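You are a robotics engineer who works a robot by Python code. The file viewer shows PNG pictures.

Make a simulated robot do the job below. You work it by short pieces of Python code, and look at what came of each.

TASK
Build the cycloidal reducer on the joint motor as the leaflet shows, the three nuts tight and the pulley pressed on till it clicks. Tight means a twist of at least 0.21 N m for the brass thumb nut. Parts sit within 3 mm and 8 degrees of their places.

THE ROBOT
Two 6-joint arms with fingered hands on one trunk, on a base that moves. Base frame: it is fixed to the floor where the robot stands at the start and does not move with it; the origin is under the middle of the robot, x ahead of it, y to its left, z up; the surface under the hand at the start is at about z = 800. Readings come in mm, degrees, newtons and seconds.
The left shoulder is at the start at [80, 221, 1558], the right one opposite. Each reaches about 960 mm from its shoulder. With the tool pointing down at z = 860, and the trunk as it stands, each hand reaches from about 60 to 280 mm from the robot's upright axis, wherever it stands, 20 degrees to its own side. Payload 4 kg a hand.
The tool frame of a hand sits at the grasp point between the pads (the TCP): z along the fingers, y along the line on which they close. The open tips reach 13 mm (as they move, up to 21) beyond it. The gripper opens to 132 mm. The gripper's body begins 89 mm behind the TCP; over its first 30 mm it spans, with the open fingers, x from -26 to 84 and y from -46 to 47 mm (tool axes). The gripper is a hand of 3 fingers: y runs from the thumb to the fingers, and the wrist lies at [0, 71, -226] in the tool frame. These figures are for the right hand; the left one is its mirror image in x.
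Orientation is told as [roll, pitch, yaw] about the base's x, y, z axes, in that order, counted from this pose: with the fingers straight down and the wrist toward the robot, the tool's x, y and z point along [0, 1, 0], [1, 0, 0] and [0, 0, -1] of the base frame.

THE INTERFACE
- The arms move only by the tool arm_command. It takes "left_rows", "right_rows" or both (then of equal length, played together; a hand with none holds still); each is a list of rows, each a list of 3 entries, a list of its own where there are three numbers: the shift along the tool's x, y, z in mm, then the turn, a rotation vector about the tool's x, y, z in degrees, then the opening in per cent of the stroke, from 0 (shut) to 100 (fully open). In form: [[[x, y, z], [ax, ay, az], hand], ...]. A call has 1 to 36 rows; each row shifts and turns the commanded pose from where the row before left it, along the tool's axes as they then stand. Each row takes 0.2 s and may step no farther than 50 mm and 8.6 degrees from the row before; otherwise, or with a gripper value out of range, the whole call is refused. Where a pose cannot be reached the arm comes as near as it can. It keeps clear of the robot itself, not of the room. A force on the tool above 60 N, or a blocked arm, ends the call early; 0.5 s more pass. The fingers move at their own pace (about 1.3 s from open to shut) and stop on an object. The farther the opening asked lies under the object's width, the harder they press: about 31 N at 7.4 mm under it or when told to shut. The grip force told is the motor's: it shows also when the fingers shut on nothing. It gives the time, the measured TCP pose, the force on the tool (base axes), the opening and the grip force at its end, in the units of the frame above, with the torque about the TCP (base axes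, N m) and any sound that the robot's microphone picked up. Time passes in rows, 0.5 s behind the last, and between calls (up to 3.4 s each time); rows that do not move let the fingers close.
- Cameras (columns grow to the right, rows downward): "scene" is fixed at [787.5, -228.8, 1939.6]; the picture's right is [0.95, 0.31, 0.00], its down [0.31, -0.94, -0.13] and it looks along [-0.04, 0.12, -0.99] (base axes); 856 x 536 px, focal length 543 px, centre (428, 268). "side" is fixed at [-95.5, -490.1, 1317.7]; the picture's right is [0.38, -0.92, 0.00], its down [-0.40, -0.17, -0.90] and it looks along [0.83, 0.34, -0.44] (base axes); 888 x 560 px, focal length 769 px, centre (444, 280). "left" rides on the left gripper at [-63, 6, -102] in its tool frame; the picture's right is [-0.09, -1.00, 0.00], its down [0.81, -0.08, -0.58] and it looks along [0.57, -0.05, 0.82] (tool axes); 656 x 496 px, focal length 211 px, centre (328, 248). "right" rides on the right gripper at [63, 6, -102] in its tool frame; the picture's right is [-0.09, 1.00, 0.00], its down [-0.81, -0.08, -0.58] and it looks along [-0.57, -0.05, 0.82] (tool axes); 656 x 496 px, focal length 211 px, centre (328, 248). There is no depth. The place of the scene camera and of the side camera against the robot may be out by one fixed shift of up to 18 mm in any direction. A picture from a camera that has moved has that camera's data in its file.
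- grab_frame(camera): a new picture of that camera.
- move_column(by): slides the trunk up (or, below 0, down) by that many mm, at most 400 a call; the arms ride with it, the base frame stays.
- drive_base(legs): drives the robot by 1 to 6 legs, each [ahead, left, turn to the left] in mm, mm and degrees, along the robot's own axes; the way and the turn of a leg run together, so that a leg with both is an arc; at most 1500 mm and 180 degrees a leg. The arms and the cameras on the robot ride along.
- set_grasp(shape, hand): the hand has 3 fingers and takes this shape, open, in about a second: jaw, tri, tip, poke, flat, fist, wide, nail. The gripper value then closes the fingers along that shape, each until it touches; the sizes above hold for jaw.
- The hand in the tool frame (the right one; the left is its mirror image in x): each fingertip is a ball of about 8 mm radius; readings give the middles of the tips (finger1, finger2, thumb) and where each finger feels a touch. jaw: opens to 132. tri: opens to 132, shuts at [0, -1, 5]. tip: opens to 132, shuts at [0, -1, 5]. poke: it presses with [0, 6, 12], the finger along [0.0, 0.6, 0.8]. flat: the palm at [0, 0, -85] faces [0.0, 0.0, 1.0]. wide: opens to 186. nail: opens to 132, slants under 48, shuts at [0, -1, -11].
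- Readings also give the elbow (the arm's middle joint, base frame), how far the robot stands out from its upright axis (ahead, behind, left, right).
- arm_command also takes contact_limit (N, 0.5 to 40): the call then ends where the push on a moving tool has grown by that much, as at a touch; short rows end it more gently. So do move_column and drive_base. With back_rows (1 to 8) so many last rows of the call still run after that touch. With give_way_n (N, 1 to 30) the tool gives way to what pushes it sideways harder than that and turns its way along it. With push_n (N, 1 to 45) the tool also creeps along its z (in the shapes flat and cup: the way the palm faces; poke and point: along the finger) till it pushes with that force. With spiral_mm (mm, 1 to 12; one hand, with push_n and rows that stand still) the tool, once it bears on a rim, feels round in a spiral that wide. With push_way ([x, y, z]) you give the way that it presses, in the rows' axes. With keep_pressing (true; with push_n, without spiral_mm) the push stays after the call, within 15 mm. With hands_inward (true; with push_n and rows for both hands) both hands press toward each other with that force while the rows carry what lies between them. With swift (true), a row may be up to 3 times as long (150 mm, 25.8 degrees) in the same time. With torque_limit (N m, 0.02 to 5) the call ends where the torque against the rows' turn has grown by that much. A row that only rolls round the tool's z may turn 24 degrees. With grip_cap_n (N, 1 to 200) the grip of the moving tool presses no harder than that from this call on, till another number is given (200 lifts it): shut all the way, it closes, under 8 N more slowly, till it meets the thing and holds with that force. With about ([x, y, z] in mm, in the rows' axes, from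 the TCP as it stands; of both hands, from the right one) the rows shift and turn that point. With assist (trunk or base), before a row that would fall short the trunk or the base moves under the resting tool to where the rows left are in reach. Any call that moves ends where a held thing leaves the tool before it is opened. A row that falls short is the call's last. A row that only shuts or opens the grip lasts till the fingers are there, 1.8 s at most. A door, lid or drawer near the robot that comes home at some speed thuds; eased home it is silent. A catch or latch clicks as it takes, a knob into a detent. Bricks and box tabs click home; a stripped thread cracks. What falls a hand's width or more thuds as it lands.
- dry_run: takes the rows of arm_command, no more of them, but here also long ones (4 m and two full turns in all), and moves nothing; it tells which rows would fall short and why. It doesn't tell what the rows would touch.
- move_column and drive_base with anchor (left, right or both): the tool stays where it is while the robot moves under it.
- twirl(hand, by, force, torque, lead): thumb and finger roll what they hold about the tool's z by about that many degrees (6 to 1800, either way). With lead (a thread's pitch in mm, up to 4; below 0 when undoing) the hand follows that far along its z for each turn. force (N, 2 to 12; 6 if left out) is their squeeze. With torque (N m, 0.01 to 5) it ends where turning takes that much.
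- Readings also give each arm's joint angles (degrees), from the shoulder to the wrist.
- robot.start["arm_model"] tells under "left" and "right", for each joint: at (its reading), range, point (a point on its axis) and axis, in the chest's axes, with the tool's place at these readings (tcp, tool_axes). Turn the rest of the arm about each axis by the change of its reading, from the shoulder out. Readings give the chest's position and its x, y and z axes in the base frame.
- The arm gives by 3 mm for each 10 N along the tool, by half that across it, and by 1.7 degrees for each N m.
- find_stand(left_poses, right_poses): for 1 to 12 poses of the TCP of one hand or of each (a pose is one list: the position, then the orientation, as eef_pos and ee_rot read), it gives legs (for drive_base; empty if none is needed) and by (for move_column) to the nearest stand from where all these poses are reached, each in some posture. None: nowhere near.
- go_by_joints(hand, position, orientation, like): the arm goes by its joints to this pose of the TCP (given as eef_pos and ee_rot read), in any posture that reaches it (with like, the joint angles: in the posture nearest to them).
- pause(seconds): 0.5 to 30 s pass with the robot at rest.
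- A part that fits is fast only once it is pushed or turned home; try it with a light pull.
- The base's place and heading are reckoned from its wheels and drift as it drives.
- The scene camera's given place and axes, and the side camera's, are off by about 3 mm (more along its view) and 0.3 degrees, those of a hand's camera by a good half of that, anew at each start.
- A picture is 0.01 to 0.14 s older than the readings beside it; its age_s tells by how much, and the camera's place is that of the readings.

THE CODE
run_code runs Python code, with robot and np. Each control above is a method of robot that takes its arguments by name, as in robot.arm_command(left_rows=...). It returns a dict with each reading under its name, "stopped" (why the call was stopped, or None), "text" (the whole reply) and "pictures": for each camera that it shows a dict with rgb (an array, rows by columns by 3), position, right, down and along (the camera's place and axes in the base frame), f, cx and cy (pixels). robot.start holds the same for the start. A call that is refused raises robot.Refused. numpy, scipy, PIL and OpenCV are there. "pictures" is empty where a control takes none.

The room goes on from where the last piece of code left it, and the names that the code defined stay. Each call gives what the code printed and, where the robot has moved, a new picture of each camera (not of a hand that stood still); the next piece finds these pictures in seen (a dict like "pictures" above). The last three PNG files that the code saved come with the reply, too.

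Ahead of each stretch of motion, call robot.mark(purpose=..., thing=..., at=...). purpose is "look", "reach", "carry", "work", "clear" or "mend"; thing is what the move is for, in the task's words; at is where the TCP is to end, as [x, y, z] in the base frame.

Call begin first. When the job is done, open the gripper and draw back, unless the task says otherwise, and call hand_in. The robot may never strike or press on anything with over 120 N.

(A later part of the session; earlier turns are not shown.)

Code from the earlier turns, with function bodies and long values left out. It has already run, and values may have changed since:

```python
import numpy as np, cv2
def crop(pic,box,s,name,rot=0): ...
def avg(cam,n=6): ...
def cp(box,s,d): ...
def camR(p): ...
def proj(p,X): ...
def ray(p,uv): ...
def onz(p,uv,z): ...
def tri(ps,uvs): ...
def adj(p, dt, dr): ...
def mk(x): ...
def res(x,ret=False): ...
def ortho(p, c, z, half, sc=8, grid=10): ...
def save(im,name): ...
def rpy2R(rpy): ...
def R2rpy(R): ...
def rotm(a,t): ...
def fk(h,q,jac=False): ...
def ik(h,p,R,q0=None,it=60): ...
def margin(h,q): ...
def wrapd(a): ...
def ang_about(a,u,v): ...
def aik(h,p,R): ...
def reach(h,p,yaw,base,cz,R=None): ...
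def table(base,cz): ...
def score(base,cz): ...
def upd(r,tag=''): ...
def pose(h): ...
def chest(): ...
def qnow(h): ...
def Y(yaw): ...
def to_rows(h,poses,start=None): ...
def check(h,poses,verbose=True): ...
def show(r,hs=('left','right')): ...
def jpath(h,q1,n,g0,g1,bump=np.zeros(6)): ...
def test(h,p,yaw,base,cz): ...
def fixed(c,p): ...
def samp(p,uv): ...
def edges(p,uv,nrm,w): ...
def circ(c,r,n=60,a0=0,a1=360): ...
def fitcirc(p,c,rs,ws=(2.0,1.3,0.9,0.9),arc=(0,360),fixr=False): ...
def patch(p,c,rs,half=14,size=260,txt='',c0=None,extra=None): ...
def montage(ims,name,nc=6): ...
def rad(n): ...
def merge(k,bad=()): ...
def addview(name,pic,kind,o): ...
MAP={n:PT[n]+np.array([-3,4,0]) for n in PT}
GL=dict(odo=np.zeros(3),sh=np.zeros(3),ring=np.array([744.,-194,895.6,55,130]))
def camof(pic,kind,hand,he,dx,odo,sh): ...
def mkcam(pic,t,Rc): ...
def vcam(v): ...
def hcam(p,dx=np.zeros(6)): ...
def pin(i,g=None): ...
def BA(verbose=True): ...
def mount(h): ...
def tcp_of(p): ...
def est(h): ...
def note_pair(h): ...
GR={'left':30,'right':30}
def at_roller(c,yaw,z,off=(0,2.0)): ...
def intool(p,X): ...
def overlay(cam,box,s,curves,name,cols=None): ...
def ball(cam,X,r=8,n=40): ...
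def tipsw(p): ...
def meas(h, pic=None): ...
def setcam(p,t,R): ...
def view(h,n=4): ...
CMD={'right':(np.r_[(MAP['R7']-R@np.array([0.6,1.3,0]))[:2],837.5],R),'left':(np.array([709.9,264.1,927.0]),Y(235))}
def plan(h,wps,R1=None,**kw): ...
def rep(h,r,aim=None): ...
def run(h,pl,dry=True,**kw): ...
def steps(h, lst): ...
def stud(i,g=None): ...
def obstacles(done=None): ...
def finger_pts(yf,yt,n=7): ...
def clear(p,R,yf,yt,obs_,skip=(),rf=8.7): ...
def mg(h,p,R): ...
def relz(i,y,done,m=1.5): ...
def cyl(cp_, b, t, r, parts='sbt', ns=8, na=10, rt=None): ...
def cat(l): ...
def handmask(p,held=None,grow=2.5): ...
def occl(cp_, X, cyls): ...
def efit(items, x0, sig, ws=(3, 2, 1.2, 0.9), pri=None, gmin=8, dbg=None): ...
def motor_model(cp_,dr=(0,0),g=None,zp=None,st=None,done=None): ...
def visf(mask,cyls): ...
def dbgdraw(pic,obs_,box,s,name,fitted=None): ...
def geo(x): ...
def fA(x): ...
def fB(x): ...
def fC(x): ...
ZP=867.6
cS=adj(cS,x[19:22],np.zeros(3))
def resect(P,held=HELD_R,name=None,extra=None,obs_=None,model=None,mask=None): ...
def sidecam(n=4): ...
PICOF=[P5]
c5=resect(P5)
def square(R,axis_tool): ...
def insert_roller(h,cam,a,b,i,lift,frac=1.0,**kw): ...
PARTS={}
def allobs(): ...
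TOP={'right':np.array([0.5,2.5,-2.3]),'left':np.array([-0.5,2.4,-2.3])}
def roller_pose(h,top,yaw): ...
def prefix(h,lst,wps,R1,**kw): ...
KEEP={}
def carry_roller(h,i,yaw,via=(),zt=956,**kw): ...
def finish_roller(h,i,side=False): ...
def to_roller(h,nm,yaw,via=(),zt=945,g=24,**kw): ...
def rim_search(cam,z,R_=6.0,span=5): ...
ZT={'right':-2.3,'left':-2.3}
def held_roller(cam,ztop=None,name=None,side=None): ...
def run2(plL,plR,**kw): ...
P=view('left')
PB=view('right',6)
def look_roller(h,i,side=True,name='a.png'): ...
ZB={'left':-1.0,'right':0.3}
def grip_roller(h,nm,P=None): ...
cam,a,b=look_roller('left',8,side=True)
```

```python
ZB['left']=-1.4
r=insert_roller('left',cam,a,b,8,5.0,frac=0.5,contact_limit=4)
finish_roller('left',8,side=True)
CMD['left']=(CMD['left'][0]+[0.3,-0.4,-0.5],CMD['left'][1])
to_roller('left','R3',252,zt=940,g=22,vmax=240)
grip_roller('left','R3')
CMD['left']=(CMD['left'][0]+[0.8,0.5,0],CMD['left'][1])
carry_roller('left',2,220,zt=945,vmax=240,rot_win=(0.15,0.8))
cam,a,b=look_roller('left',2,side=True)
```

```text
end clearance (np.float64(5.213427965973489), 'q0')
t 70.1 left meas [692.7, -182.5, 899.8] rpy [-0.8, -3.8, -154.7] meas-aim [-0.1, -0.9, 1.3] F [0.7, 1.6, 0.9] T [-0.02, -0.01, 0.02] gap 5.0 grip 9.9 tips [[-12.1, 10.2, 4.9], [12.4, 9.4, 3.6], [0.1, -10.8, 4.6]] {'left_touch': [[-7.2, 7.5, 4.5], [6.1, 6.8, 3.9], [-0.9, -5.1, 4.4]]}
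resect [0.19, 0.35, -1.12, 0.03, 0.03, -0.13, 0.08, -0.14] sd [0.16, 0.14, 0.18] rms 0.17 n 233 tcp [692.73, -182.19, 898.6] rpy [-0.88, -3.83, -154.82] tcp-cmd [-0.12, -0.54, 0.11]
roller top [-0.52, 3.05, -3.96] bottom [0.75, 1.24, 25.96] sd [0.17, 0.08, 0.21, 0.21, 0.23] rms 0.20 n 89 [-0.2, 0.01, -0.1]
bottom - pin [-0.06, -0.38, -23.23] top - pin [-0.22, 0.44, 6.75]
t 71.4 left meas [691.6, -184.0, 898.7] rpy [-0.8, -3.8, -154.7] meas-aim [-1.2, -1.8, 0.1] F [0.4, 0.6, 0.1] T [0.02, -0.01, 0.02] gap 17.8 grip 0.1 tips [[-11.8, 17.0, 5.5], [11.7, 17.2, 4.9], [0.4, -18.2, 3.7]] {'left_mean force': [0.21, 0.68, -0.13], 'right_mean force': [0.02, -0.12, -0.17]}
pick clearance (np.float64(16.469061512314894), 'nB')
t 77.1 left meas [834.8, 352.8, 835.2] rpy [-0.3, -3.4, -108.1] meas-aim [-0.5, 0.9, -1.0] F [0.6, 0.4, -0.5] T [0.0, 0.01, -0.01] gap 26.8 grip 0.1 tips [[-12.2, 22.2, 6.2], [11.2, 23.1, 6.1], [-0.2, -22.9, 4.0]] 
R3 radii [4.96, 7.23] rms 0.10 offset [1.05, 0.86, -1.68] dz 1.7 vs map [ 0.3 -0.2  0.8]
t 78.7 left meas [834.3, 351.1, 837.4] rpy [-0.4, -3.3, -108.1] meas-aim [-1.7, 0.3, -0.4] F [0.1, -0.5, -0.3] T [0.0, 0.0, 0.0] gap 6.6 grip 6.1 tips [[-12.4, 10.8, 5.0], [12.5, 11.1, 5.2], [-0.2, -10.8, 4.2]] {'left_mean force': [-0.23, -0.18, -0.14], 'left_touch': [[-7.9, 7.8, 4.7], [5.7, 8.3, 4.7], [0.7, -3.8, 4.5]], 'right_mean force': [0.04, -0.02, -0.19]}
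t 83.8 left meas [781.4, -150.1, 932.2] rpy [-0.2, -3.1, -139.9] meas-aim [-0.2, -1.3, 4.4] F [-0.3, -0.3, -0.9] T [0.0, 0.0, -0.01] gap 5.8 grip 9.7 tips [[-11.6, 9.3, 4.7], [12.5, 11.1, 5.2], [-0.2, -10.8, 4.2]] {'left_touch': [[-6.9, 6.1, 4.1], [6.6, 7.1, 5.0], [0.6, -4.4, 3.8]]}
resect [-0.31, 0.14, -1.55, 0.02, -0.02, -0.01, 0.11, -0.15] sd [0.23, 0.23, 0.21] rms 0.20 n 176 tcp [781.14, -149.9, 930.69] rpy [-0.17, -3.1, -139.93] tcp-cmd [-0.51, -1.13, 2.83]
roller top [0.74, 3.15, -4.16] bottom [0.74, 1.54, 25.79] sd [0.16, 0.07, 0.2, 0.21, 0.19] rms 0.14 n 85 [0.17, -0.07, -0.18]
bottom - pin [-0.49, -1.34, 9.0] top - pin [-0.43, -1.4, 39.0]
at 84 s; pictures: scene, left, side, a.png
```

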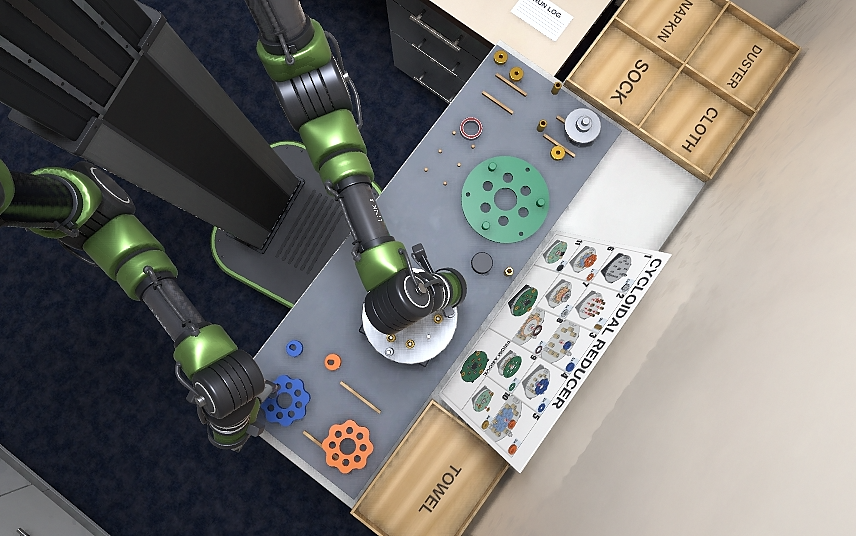

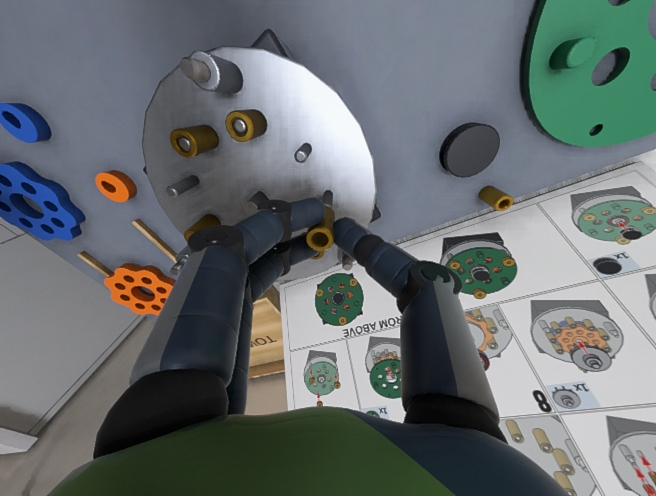

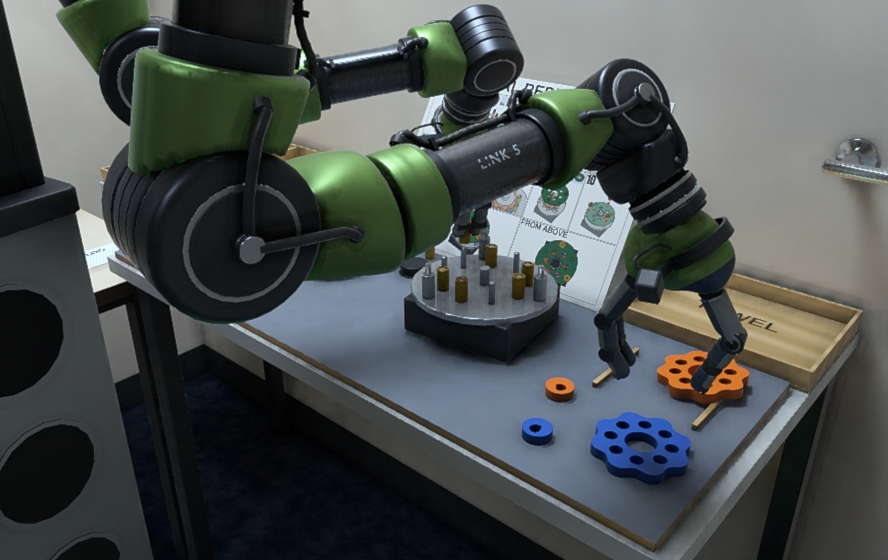

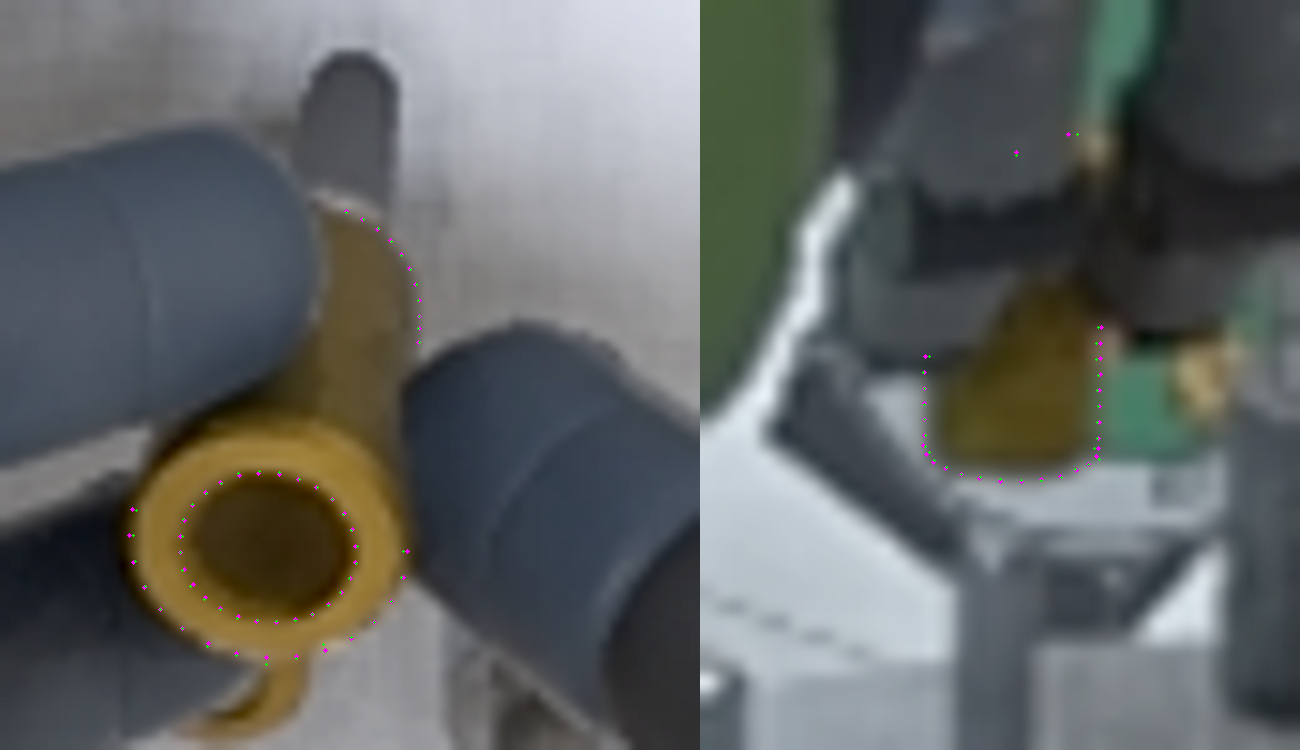

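```python
def low_lift(cam,a,b,i,m=2.0):
    R=cam['tcp'][1]
    for l in np.arange(4,18,1.):
        if clear(np.r_[pin(i)[:2],ZP+l]-R@b,R,16.5,-18,obstacles(),['q%d'%i])[0]>m: return l
    return 17.
r=insert_roller('left',cam,a,b,2,low_lift(cam,a,b,2),frac=0.5,contact_limit=4)
finish_roller('left',2,side=False)
CMD['left']=(CMD['left'][0]+[-0.3,-0.6,0],CMD['left'][1])
to_roller('left','R5',252,zt=936,g=22,vmax=240)
grip_roller('left','R5')
carry_roller('left',1,202,zt=942,vmax=240,rot_win=(0.15,0.8))
cam,a,b=look_roller('left',1,side=False)
```

```text
end clearance (np.float64(7.434405102172693), 'q1')
t 86.4 left meas [782.0, -148.7, 896.3] rpy [0.1, -3.4, -140.0] meas-aim [0.4, -0.2, -0.9] F [-1.9, 0.5, 0.5] T [0.02, -0.02, -0.06] gap 5.8 grip 10.4 tips [[-11.6, 9.3, 4.7], [12.5, 11.1, 5.2], [-0.2, -10.8, 4.2]] {'left_touch': [[-7.2, 7.0, 3.8], [6.9, 6.5, 5.7], [0.6, -3.4, 4.4]]}
resect [0.46, 0.4, -0.52, 0.01, -0.03, -0.06, 0.13, -0.2] sd [0.16, 0.16, 0.16] rms 0.21 n 194 tcp [782.41, -148.36, 895.81] rpy [0.15, -3.34, -140.04] tcp-cmd [0.81, 0.18, -1.46]
roller top [0.94, 3.63, -3.57] bottom [0.73, 2.02, 26.38] sd [0.42, 0.07, 0.62, 0.3, 0.26] rms 0.16 n 55 [0.28, -0.06, 0.0]
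bottom - pin [0.39, -0.3, -26.42] top - pin [0.58, -0.3, 3.58]
t 87.7 left meas [782.4, -148.7, 896.1] rpy [0.2, -3.4, -140.0] meas-aim [-0.1, -0.4, 0.3] F [-0.5, -0.6, -0.1] T [-0.01, 0.0, -0.04] gap 18.7 grip 0.2 tips [[-12.0, 18.5, 4.6], [12.5, 16.7, 5.3], [-0.4, -18.4, 3.9]] {'left_mean force': [-0.27, -0.03, -0.12], 'right_mean force': [-0.07, -0.06, 0.1]}
pick clearance (np.float64(23.023385936311545), 'car')
t 92.8 left meas [882.7, 276.4, 838.9] rpy [0.0, -2.9, -108.0] meas-aim [1.1, 1.1, 2.7] F [-0.5, -0.1, 0.2] T [0.04, 0.01, -0.01] gap 28.7 grip 0.1 tips [[-11.4, 22.5, 4.9], [12.0, 21.9, 4.6], [0.3, -24.4, 4.0]] 
R5 radii [4.95, 7.33] rms 0.14 offset [-0.39, 1.49, 0.94] dz -0.9 vs map [ 0.3 -0.2  1.9]
t 94.6 left meas [882.1, 275.3, 837.3] rpy [0.1, -2.9, -108.1] meas-aim [1.4, 1.3, 2.1] F [0.6, -0.2, 0.3] T [-0.03, 0.0, 0.03] gap 7.0 grip 4.7 tips [[-11.9, 10.5, 4.4], [12.2, 11.3, 5.5], [-0.2, -12.1, 4.6]] {'left_mean force': [-0.04, 0.07, -0.38], 'left_touch': [[-6.3, 8.1, 4.9], [7.8, 6.5, 5.5], [1.4, -4.6, 3.9]], 'right_mean force': [0.11, 0.24, -0.01]}
t 99.6 left meas [747.0, -136.4, 927.7] rpy [-0.2, -2.8, -158.0] meas-aim [0.1, 0.1, -0.2] F [-0.7, -0.6, 0.0] T [0.01, 0.0, 0.01] gap 7.0 grip 9.9 tips [[-11.8, 9.6, 4.4], [12.2, 11.3, 5.5], [0.6, -11.1, 4.0]] {'left_touch': [[-6.3, 6.7, 3.4], [7.8, 6.9, 5.2], [1.2, -5.2, 4.1]]}
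resect [-0.05, 0.25, -1.36, 0.02, -0.01, -0.02, 0.03, -0.27] sd [0.29, 0.23, 0.27] rms 0.15 n 137 tcp [746.91, -136.12, 926.33] rpy [-0.19, -2.77, -158.04] tcp-cmd [0.01, 0.39, -1.54]
roller top [1.6, 2.99, -3.65] bottom [1.03, 0.32, 26.22] sd [0.42, 0.08, 0.62, 0.3, 0.23] rms 0.15 n 51 [0.1, -0.0, 0.0]
bottom - pin [1.3, 0.44, 4.13] top - pin [0.43, -0.63, 34.1]
at 100 s; pictures: scene, left, side, a.png
```

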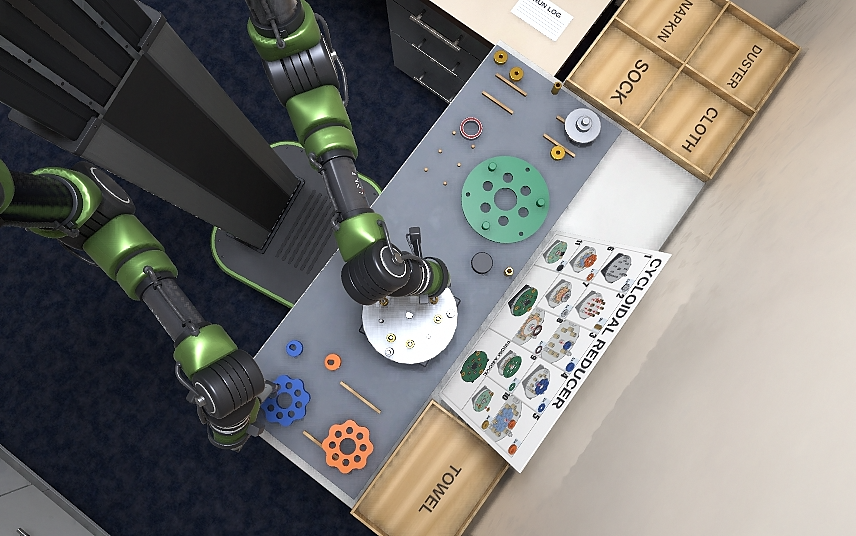

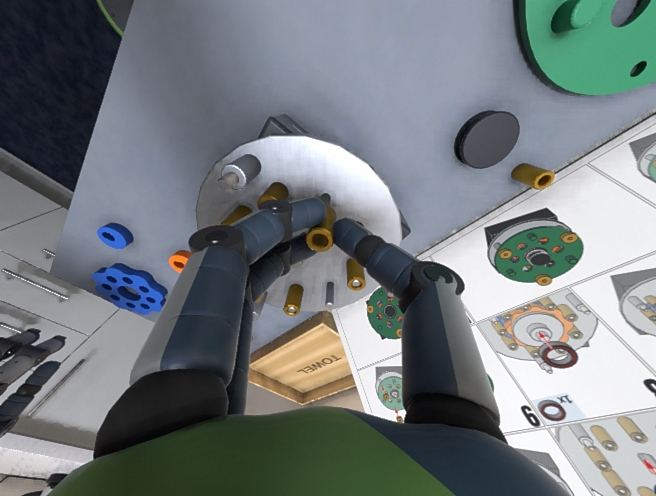

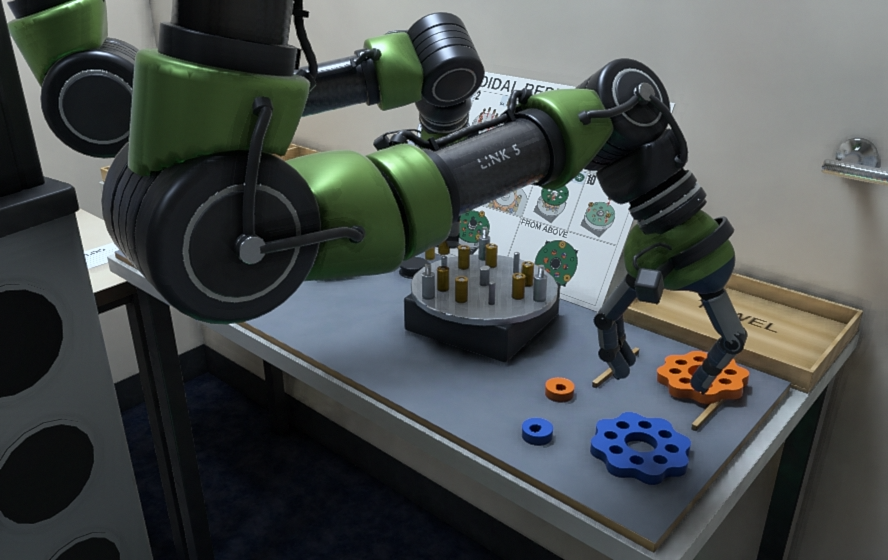

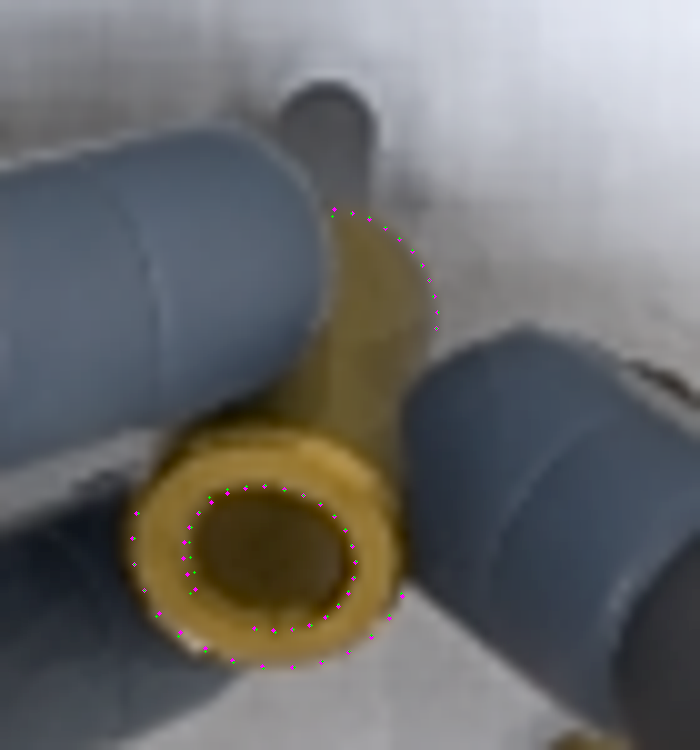

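```python
ZT['left']=-3.9
cam,a,b=look_roller('left',1,side=False)
r=insert_roller('left',cam,a,b,1,low_lift(cam,a,b,1),frac=0.5,contact_limit=4)
finish_roller('left',1,side=False)
CMD['left']=(CMD['left'][0]+[0,0,0.3],CMD['left'][1])
to_roller('left','R4',262,zt=936,g=22,vmax=240)
grip_roller('left','R4')
carry_roller('left',7,205,zt=952,vmax=240,rot_win=(0.15,0.8))
cam,a,b=look_roller('left',7,side=True)
```

```text
resect [-0.04, 0.26, -1.36, 0.01, -0.0, -0.02, 0.03, -0.27] sd [0.29, 0.24, 0.27] rms 0.15 n 137 tcp [746.92, -136.12, 926.33] rpy [-0.19, -2.77, -158.04] tcp-cmd [0.01, 0.4, -1.53]
roller top [1.39, 3.0, -4.0] bottom [0.79, 0.41, 25.88] sd [0.42, 0.08, 0.62, 0.29, 0.22] rms 0.16 n 54 [0.1, -0.03, 0.0]
bottom - pin [1.15, 0.64, 4.48] top - pin [0.35, -0.43, 34.45]
end clearance (np.float64(3.4899037564938187), 'q0')
t 101.8 left meas [745.7, -136.5, 905.2] rpy [0.6, -3.9, -158.0] meas-aim [-0.4, -0.2, 1.8] F [2.2, 0.0, 0.0] T [0.02, 0.02, 0.0] gap 7.3 grip 10.3 tips [[-11.7, 9.3, 3.6], [11.7, 9.8, 5.5], [0.6, -11.1, 4.0]] {'left_touch': [[-5.3, 6.1, 3.9], [8.0, 6.4, 3.7], [1.1, -5.1, 4.4]]}
resect [0.19, -0.13, -0.88, 0.03, -0.04, -0.06, -0.02, -0.18] sd [0.26, 0.21, 0.25] rms 0.17 n 128 tcp [745.92, -136.61, 904.3] rpy [0.61, -3.89, -158.02] tcp-cmd [-0.19, -0.31, 0.92]
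roller top [1.03, 2.94, -4.26] bottom [0.72, 0.3, 25.62] sd [0.42, 0.07, 0.62, 0.32, 0.25] rms 0.13 n 52 [0.29, 0.04, 0.0]
bottom - pin [-0.08, -0.26, -17.24] top - pin [-0.65, -0.48, 12.75]
t 103.4 left meas [745.3, -136.7, 904.9] rpy [0.6, -3.9, -158.0] meas-aim [-0.6, -0.1, 0.6] F [0.0, 0.1, 0.6] T [-0.03, -0.01, 0.03] gap 17.4 grip 0.1 tips [[-11.9, 16.8, 5.2], [12.6, 16.9, 4.7], [0.1, -17.9, 3.6]] {'left_mean force': [0.35, -0.05, 0.08], 'right_mean force': [-0.08, 0.18, 0.06]}
pick clearance (np.float64(5.427387010278077), 'tray')
t 108.7 left meas [885.2, 365.1, 836.8] rpy [-0.3, -3.1, -98.0] meas-aim [-1.6, -0.5, 0.7] F [-0.2, 0.2, -0.2] T [0.0, 0.01, 0.03] gap 28.2 grip 0.1 tips [[-12.4, 22.4, 5.9], [11.3, 21.7, 5.2], [0.4, -23.5, 4.2]] 
R4 radii [4.95, 7.3] rms 0.12 offset [1.47, -0.14, -0.52] dz 0.5 vs map [-0.1 -0.5  1.2]
t 110.7 left meas [887.2, 363.8, 836.7] rpy [-0.3, -3.0, -98.0] meas-aim [-1.1, -1.7, 0.1] F [-0.6, -0.2, 0.2] T [0.02, -0.02, 0.01] gap 7.4 grip 4.0 tips [[-11.9, 7.6, 5.0], [11.8, 10.6, 5.3], [-0.4, -12.6, 3.4]] {'left_mean force': [-0.22, 0.2, 0.61], 'left_touch': [[-5.8, 5.4, 4.8], [8.0, 7.2, 5.1], [0.6, -5.8, 4.6]], 'right_mean force': [-0.01, -0.02, -0.02]}
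t 116.9 left meas [699.0, -219.3, 929.5] rpy [-0.3, -3.3, -155.0] meas-aim [-0.1, -0.5, 1.7] F [0.3, 0.2, -0.8] T [-0.03, -0.05, -0.01] gap 6.0 grip 7.5 tips [[-12.0, 7.0, 5.4], [11.8, 10.6, 5.3], [0.3, -12.1, 3.3]] {'left_touch': [[-6.8, 5.0, 5.5], [7.8, 6.5, 4.9], [1.3, -5.4, 3.7]]}
resect [0.4, 0.16, -0.05, -0.04, 0.06, -0.06, -0.12, -0.12] sd [0.2, 0.21, 0.17] rms 0.20 n 274 tcp [699.24, -219.24, 929.5] rpy [-0.24, -3.37, -155.06] tcp-cmd [0.19, -0.42, 1.64]
roller top [1.45, 1.74, -4.15] bottom [1.86, -0.01, 25.8] sd [0.15, 0.07, 0.17, 0.23, 0.22] rms 0.19 n 90 [-0.01, -0.03, -0.28]
bottom - pin [1.89, -1.01, 7.73] top - pin [1.79, -0.74, 37.73]
at 117 s; pictures: scene, left, side, a.png
```

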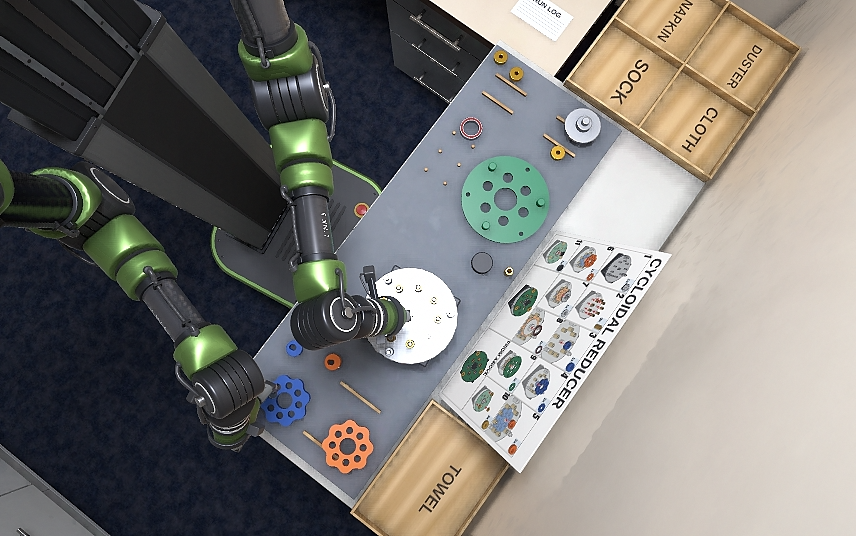

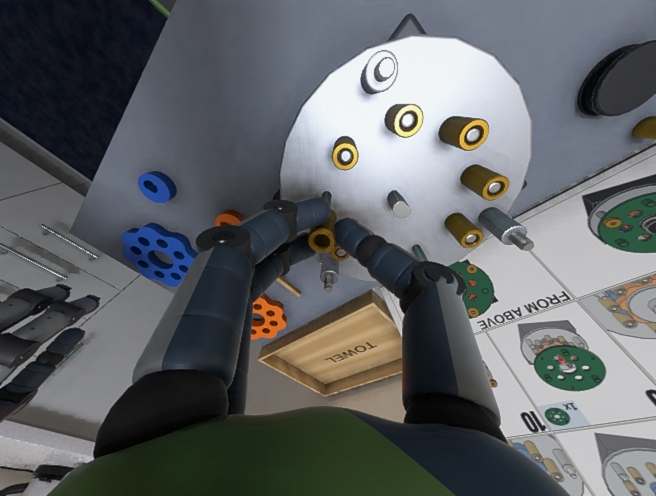

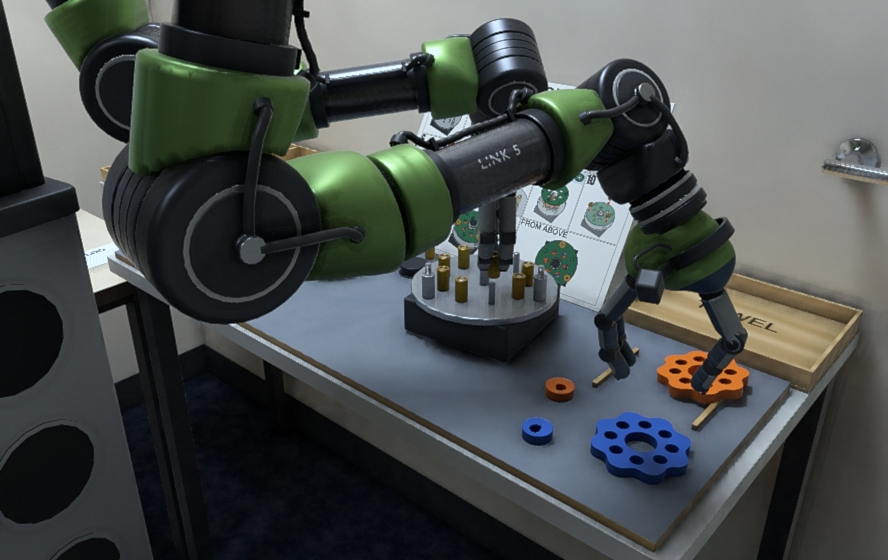

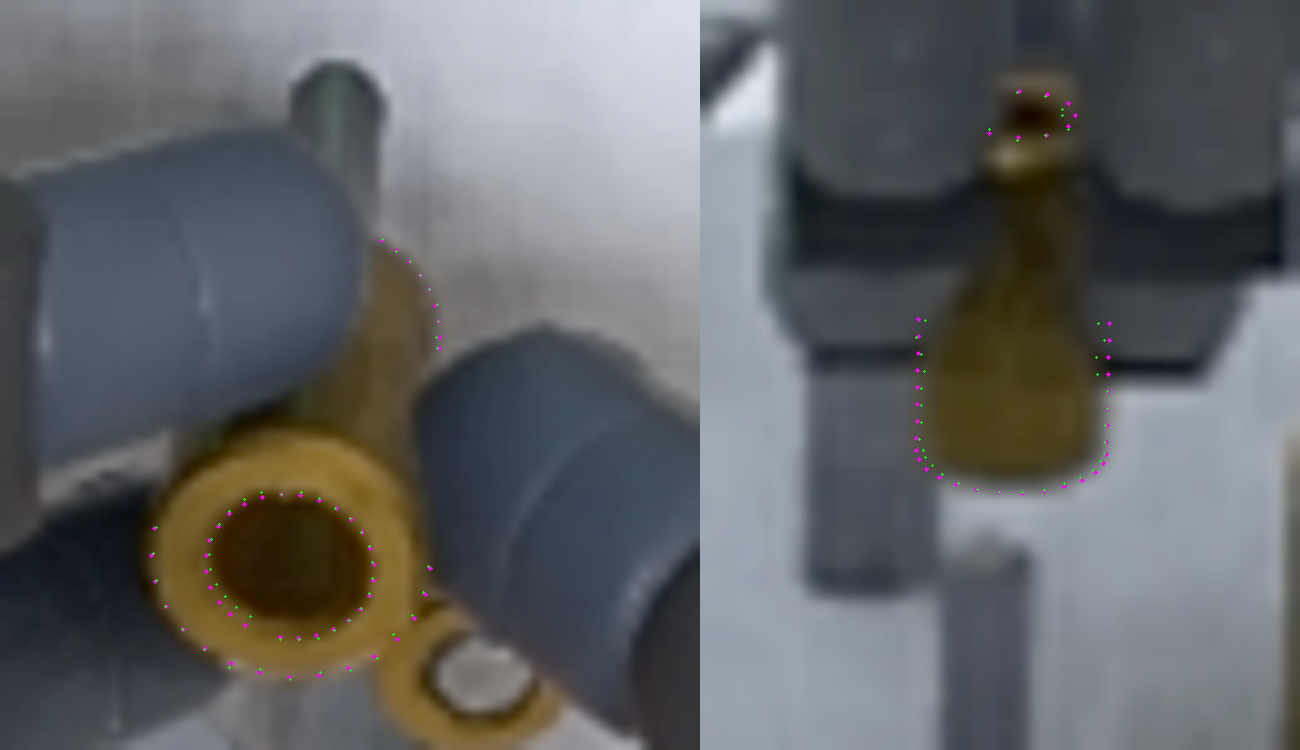

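```python
r=insert_roller('left',cam,a,b,7,max(5,low_lift(cam,a,b,7)),frac=0.5,contact_limit=4)
finish_roller('left',7,side=True)
TOP['left']=np.array([0.6,3.0,-3.6])
to_roller('left','R6',240,zt=945,g=22,vmax=240)
grip_roller('left','R6')
carry_roller('left',4,215,zt=954,vmax=240,rot_win=(0.15,0.8))
cam,a,b=look_roller('left',4,side=True)
```

```text
end clearance (np.float64(16.70126532734214), 'q8')
t 119.5 left meas [697.9, -217.7, 898.6] rpy [-0.2, -3.2, -155.0] meas-aim [0.5, 0.6, 0.2] F [-0.8, -2.6, 0.1] T [-0.02, 0.05, 0.0] gap 5.3 grip 9.4 tips [[-12.0, 7.0, 5.4], [11.8, 10.6, 5.3], [0.1, -11.2, 3.3]] {'left_touch': [[-5.8, 5.1, 5.4], [8.8, 7.4, 4.7], [1.1, -5.1, 4.0]]}
resect [0.95, 0.28, -1.2, -0.08, 0.13, -0.1, -0.15, -0.11] sd [0.13, 0.14, 0.14] rms 0.20 n 278 tcp [698.48, -217.6, 897.4] rpy [-0.21, -3.4, -155.07] tcp-cmd [1.09, 0.74, -0.97]
roller top [1.34, 2.47, -4.39] bottom [1.82, 0.83, 25.56] sd [0.17, 0.09, 0.2, 0.25, 0.26] rms 0.19 n 82 [-0.05, -0.01, -0.11]
bottom - pin [0.36, 0.3, -24.09] top - pin [0.34, 0.7, 5.91]
t 120.9 left meas [697.9, -217.5, 898.4] rpy [-0.3, -3.2, -155.0] meas-aim [-0.6, 0.1, 1.0] F [0.7, 0.0, 0.5] T [0.0, 0.0, 0.03] gap 18.7 grip 0.1 tips [[-12.1, 17.5, 4.6], [12.1, 17.4, 4.5], [-0.3, -17.8, 4.3]] {'left_mean force': [-0.16, -1.06, 0.1], 'right_mean force': [-0.15, 0.04, 0.02]}
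pick clearance (np.float64(7.203451145359644), 'pul')
t 124.3 left meas [904.5, -43.0, 838.7] rpy [-0.3, -2.7, -119.8] meas-aim [-1.6, -0.8, 2.6] F [0.2, -0.4, 0.7] T [-0.01, -0.01, 0.0] gap 28.7 grip 0.1 tips [[-12.3, 22.3, 6.4], [12.4, 22.0, 4.7], [-0.3, -23.3, 3.9]] 
R6 radii [4.87, 7.27] rms 0.13 offset [1.68, 0.04, 0.84] dz -0.8 vs map [-0.2 -1.7  1.8]
t 126.0 left meas [906.0, -42.6, 837.7] rpy [-0.3, -2.7, -119.9] meas-aim [-1.5, 0.4, 2.5] F [-0.1, -0.2, 0.2] T [-0.01, 0.0, 0.02] gap 7.8 grip 5.7 tips [[-11.9, 8.6, 5.2], [11.9, 11.9, 5.0], [-0.1, -11.9, 3.2]] {'left_mean force': [0.15, 0.23, -0.08], 'left_touch': [[-5.7, 6.5, 4.5], [6.5, 8.1, 5.0], [1.7, -5.0, 4.5]], 'right_mean force': [0.19, 0.05, -0.07]}
t 128.7 left meas [794.4, -220.0, 927.7] rpy [0.0, -2.7, -144.9] meas-aim [0.5, -1.4, -0.1] F [-0.5, 0.0, -0.5] T [0.01, -0.01, -0.04] gap 7.1 grip 9.9 tips [[-11.3, 8.1, 5.1], [11.5, 11.5, 4.9], [-0.3, -10.6, 2.9]] {'left_touch': [[-6.1, 4.6, 3.7], [6.8, 7.9, 4.7], [1.1, -5.1, 4.2]]}
resect [0.87, 0.93, -1.14, 0.02, 0.0, -0.03, -0.07, -0.1] sd [0.21, 0.19, 0.12] rms 0.24 n 264 tcp [795.23, -219.0, 926.52] rpy [0.01, -2.73, -144.91] tcp-cmd [1.3, -0.48, -1.24]
roller top [0.85, 3.04, -4.44] bottom [1.04, 0.59, 25.46] sd [0.16, 0.07, 0.2, 0.21, 0.2] rms 0.15 n 87 [0.14, -0.11, -0.17]
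bottom - pin [2.38, -0.27, 5.1] top - pin [1.43, -0.69, 35.09]
at 129 s; pictures: scene, left, side, a.png
```

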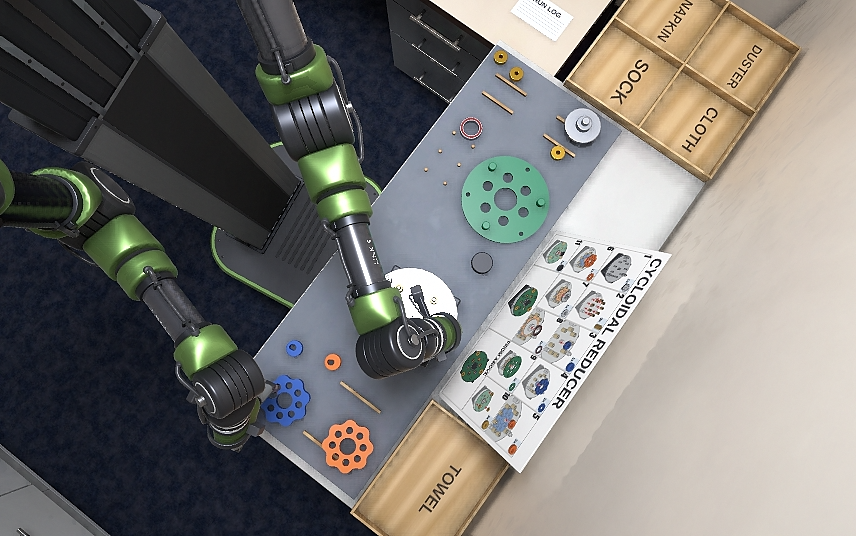

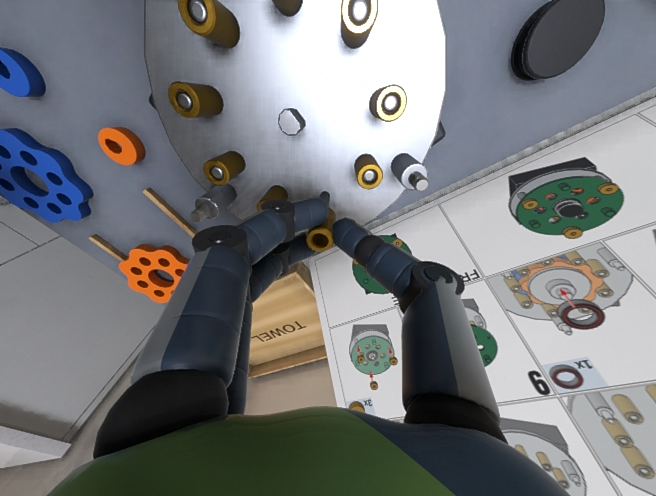

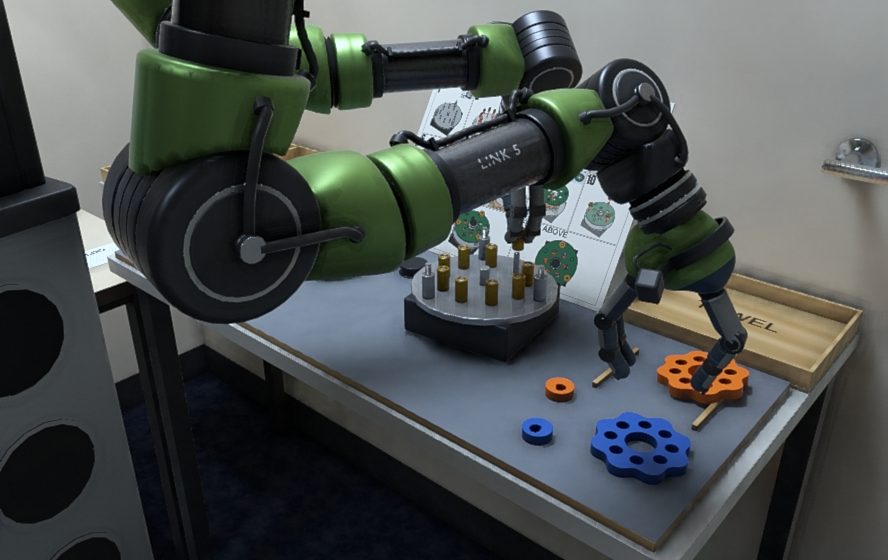

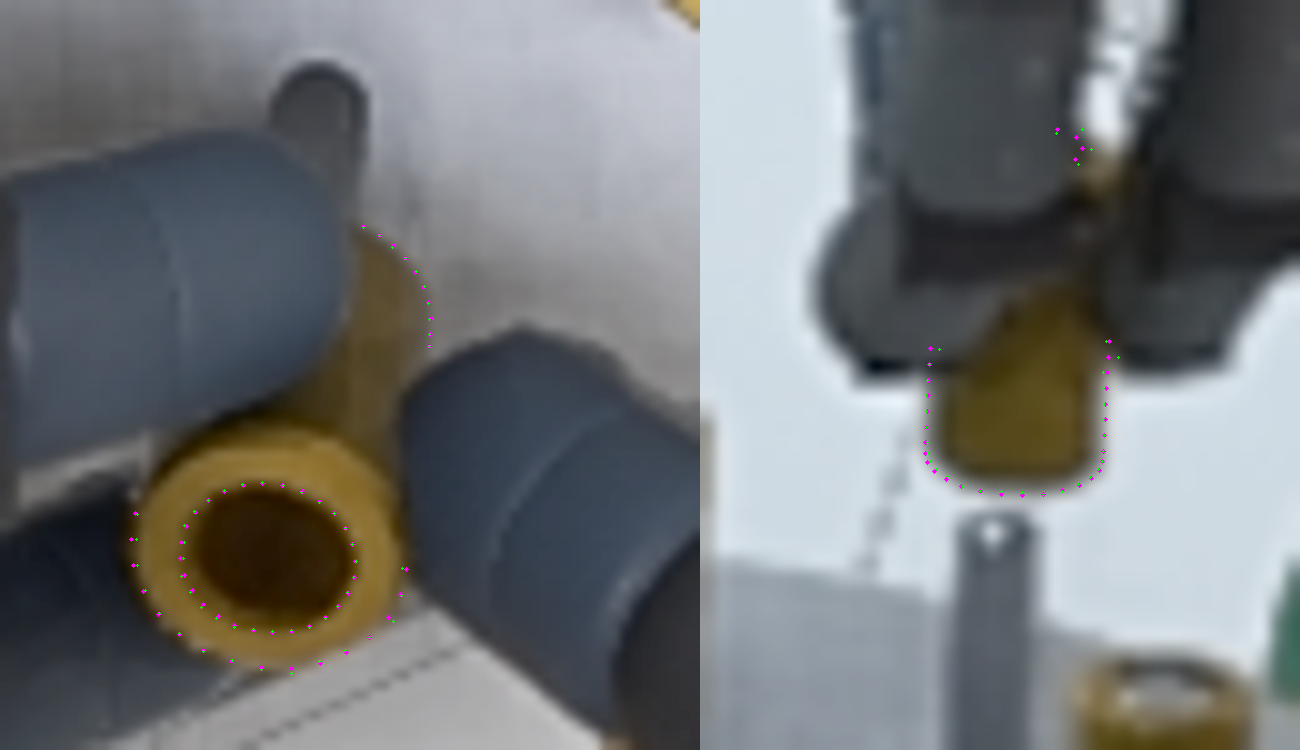

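```python
cL9=cam
r=insert_roller('left',cam,a,b,4,max(5,low_lift(cam,a,b,4)),frac=0.5,contact_limit=4)
finish_roller('left',4,side=False)
P=view('left',6); cL10=resect(P,held=None)
cb=hcam(PB); c,rs,e=fitcirc(cb,MAP['bc'],[16],ws=(3,2,1.3,0.9,0.9)); print(c,rs,e); BC=c
C=GL['ring'][:2]
save(np.vstack([np.hstack([ortho(k,C,889.6,11,24,5) for k in (cL9,cL10,c5)]),np.hstack([ortho(cb,c,c[2],17.6,15,5),ortho(cL9,MAP['bc'],c[2],17.6,15,5),ortho(cS,MAP['bc'],c[2],17.6,15,5)])]),'b.png')
```

```text
end clearance (np.float64(3.1405096562138564), 'q5')
t 130.8 left meas [792.4, -218.7, 907.3] rpy [-0.4, -3.8, -144.8] meas-aim [-0.9, -0.1, 2.3] F [1.6, -0.2, 0.0] T [-0.03, -0.03, -0.01] gap 6.8 grip 10.1 tips [[-11.3, 8.1, 5.1], [11.5, 11.5, 4.9], [-0.3, -10.6, 2.9]] {'left_touch': [[-6.4, 4.7, 4.4], [7.0, 7.3, 5.0], [2.2, -5.0, 3.7]]}
resect [0.61, 0.61, -1.45, -0.03, -0.02, -0.05, -0.11, -0.13] sd [0.18, 0.16, 0.11] rms 0.26 n 228 tcp [792.95, -218.13, 905.89] rpy [-0.4, -3.78, -144.9] tcp-cmd [-0.3, 0.42, 0.92]
roller top [1.38, 2.76, -3.56] bottom [1.11, 0.73, 26.37] sd [0.42, 0.07, 0.62, 0.39, 0.3] rms 0.16 n 53 [0.21, -0.08, 0.0]
bottom - pin [-0.52, 0.31, -16.4] top - pin [-0.28, -0.12, 13.6]
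t 132.2 left meas [792.4, -218.8, 907.6] rpy [-0.4, -3.8, -144.8] meas-aim [-0.5, -0.7, 1.7] F [-0.4, 0.1, -0.8] T [0.0, 0.03, -0.02] gap 16.3 grip 0.0 tips [[-12.0, 16.3, 5.7], [12.5, 17.4, 5.4], [-0.1, -17.6, 3.6]] {'left_mean force': [0.12, 0.07, -0.19], 'right_mean force': [-0.14, -0.06, 0.12]}
resect [0.59, 0.56, -1.78, -0.0, -0.03, -0.07, -0.1, -0.12] sd [0.18, 0.16, 0.1] rms 0.25 n 246 tcp [793.01, -218.28, 905.82] rpy [-0.4, -3.76, -144.91] tcp-cmd [0.05, -0.15, -0.07]
[ 541.9 -329.3  821.6] [np.float64(15.427803854874707)] 0.09582697264099765
at 132 s; pictures: scene, left, side, a.png, b.png
```

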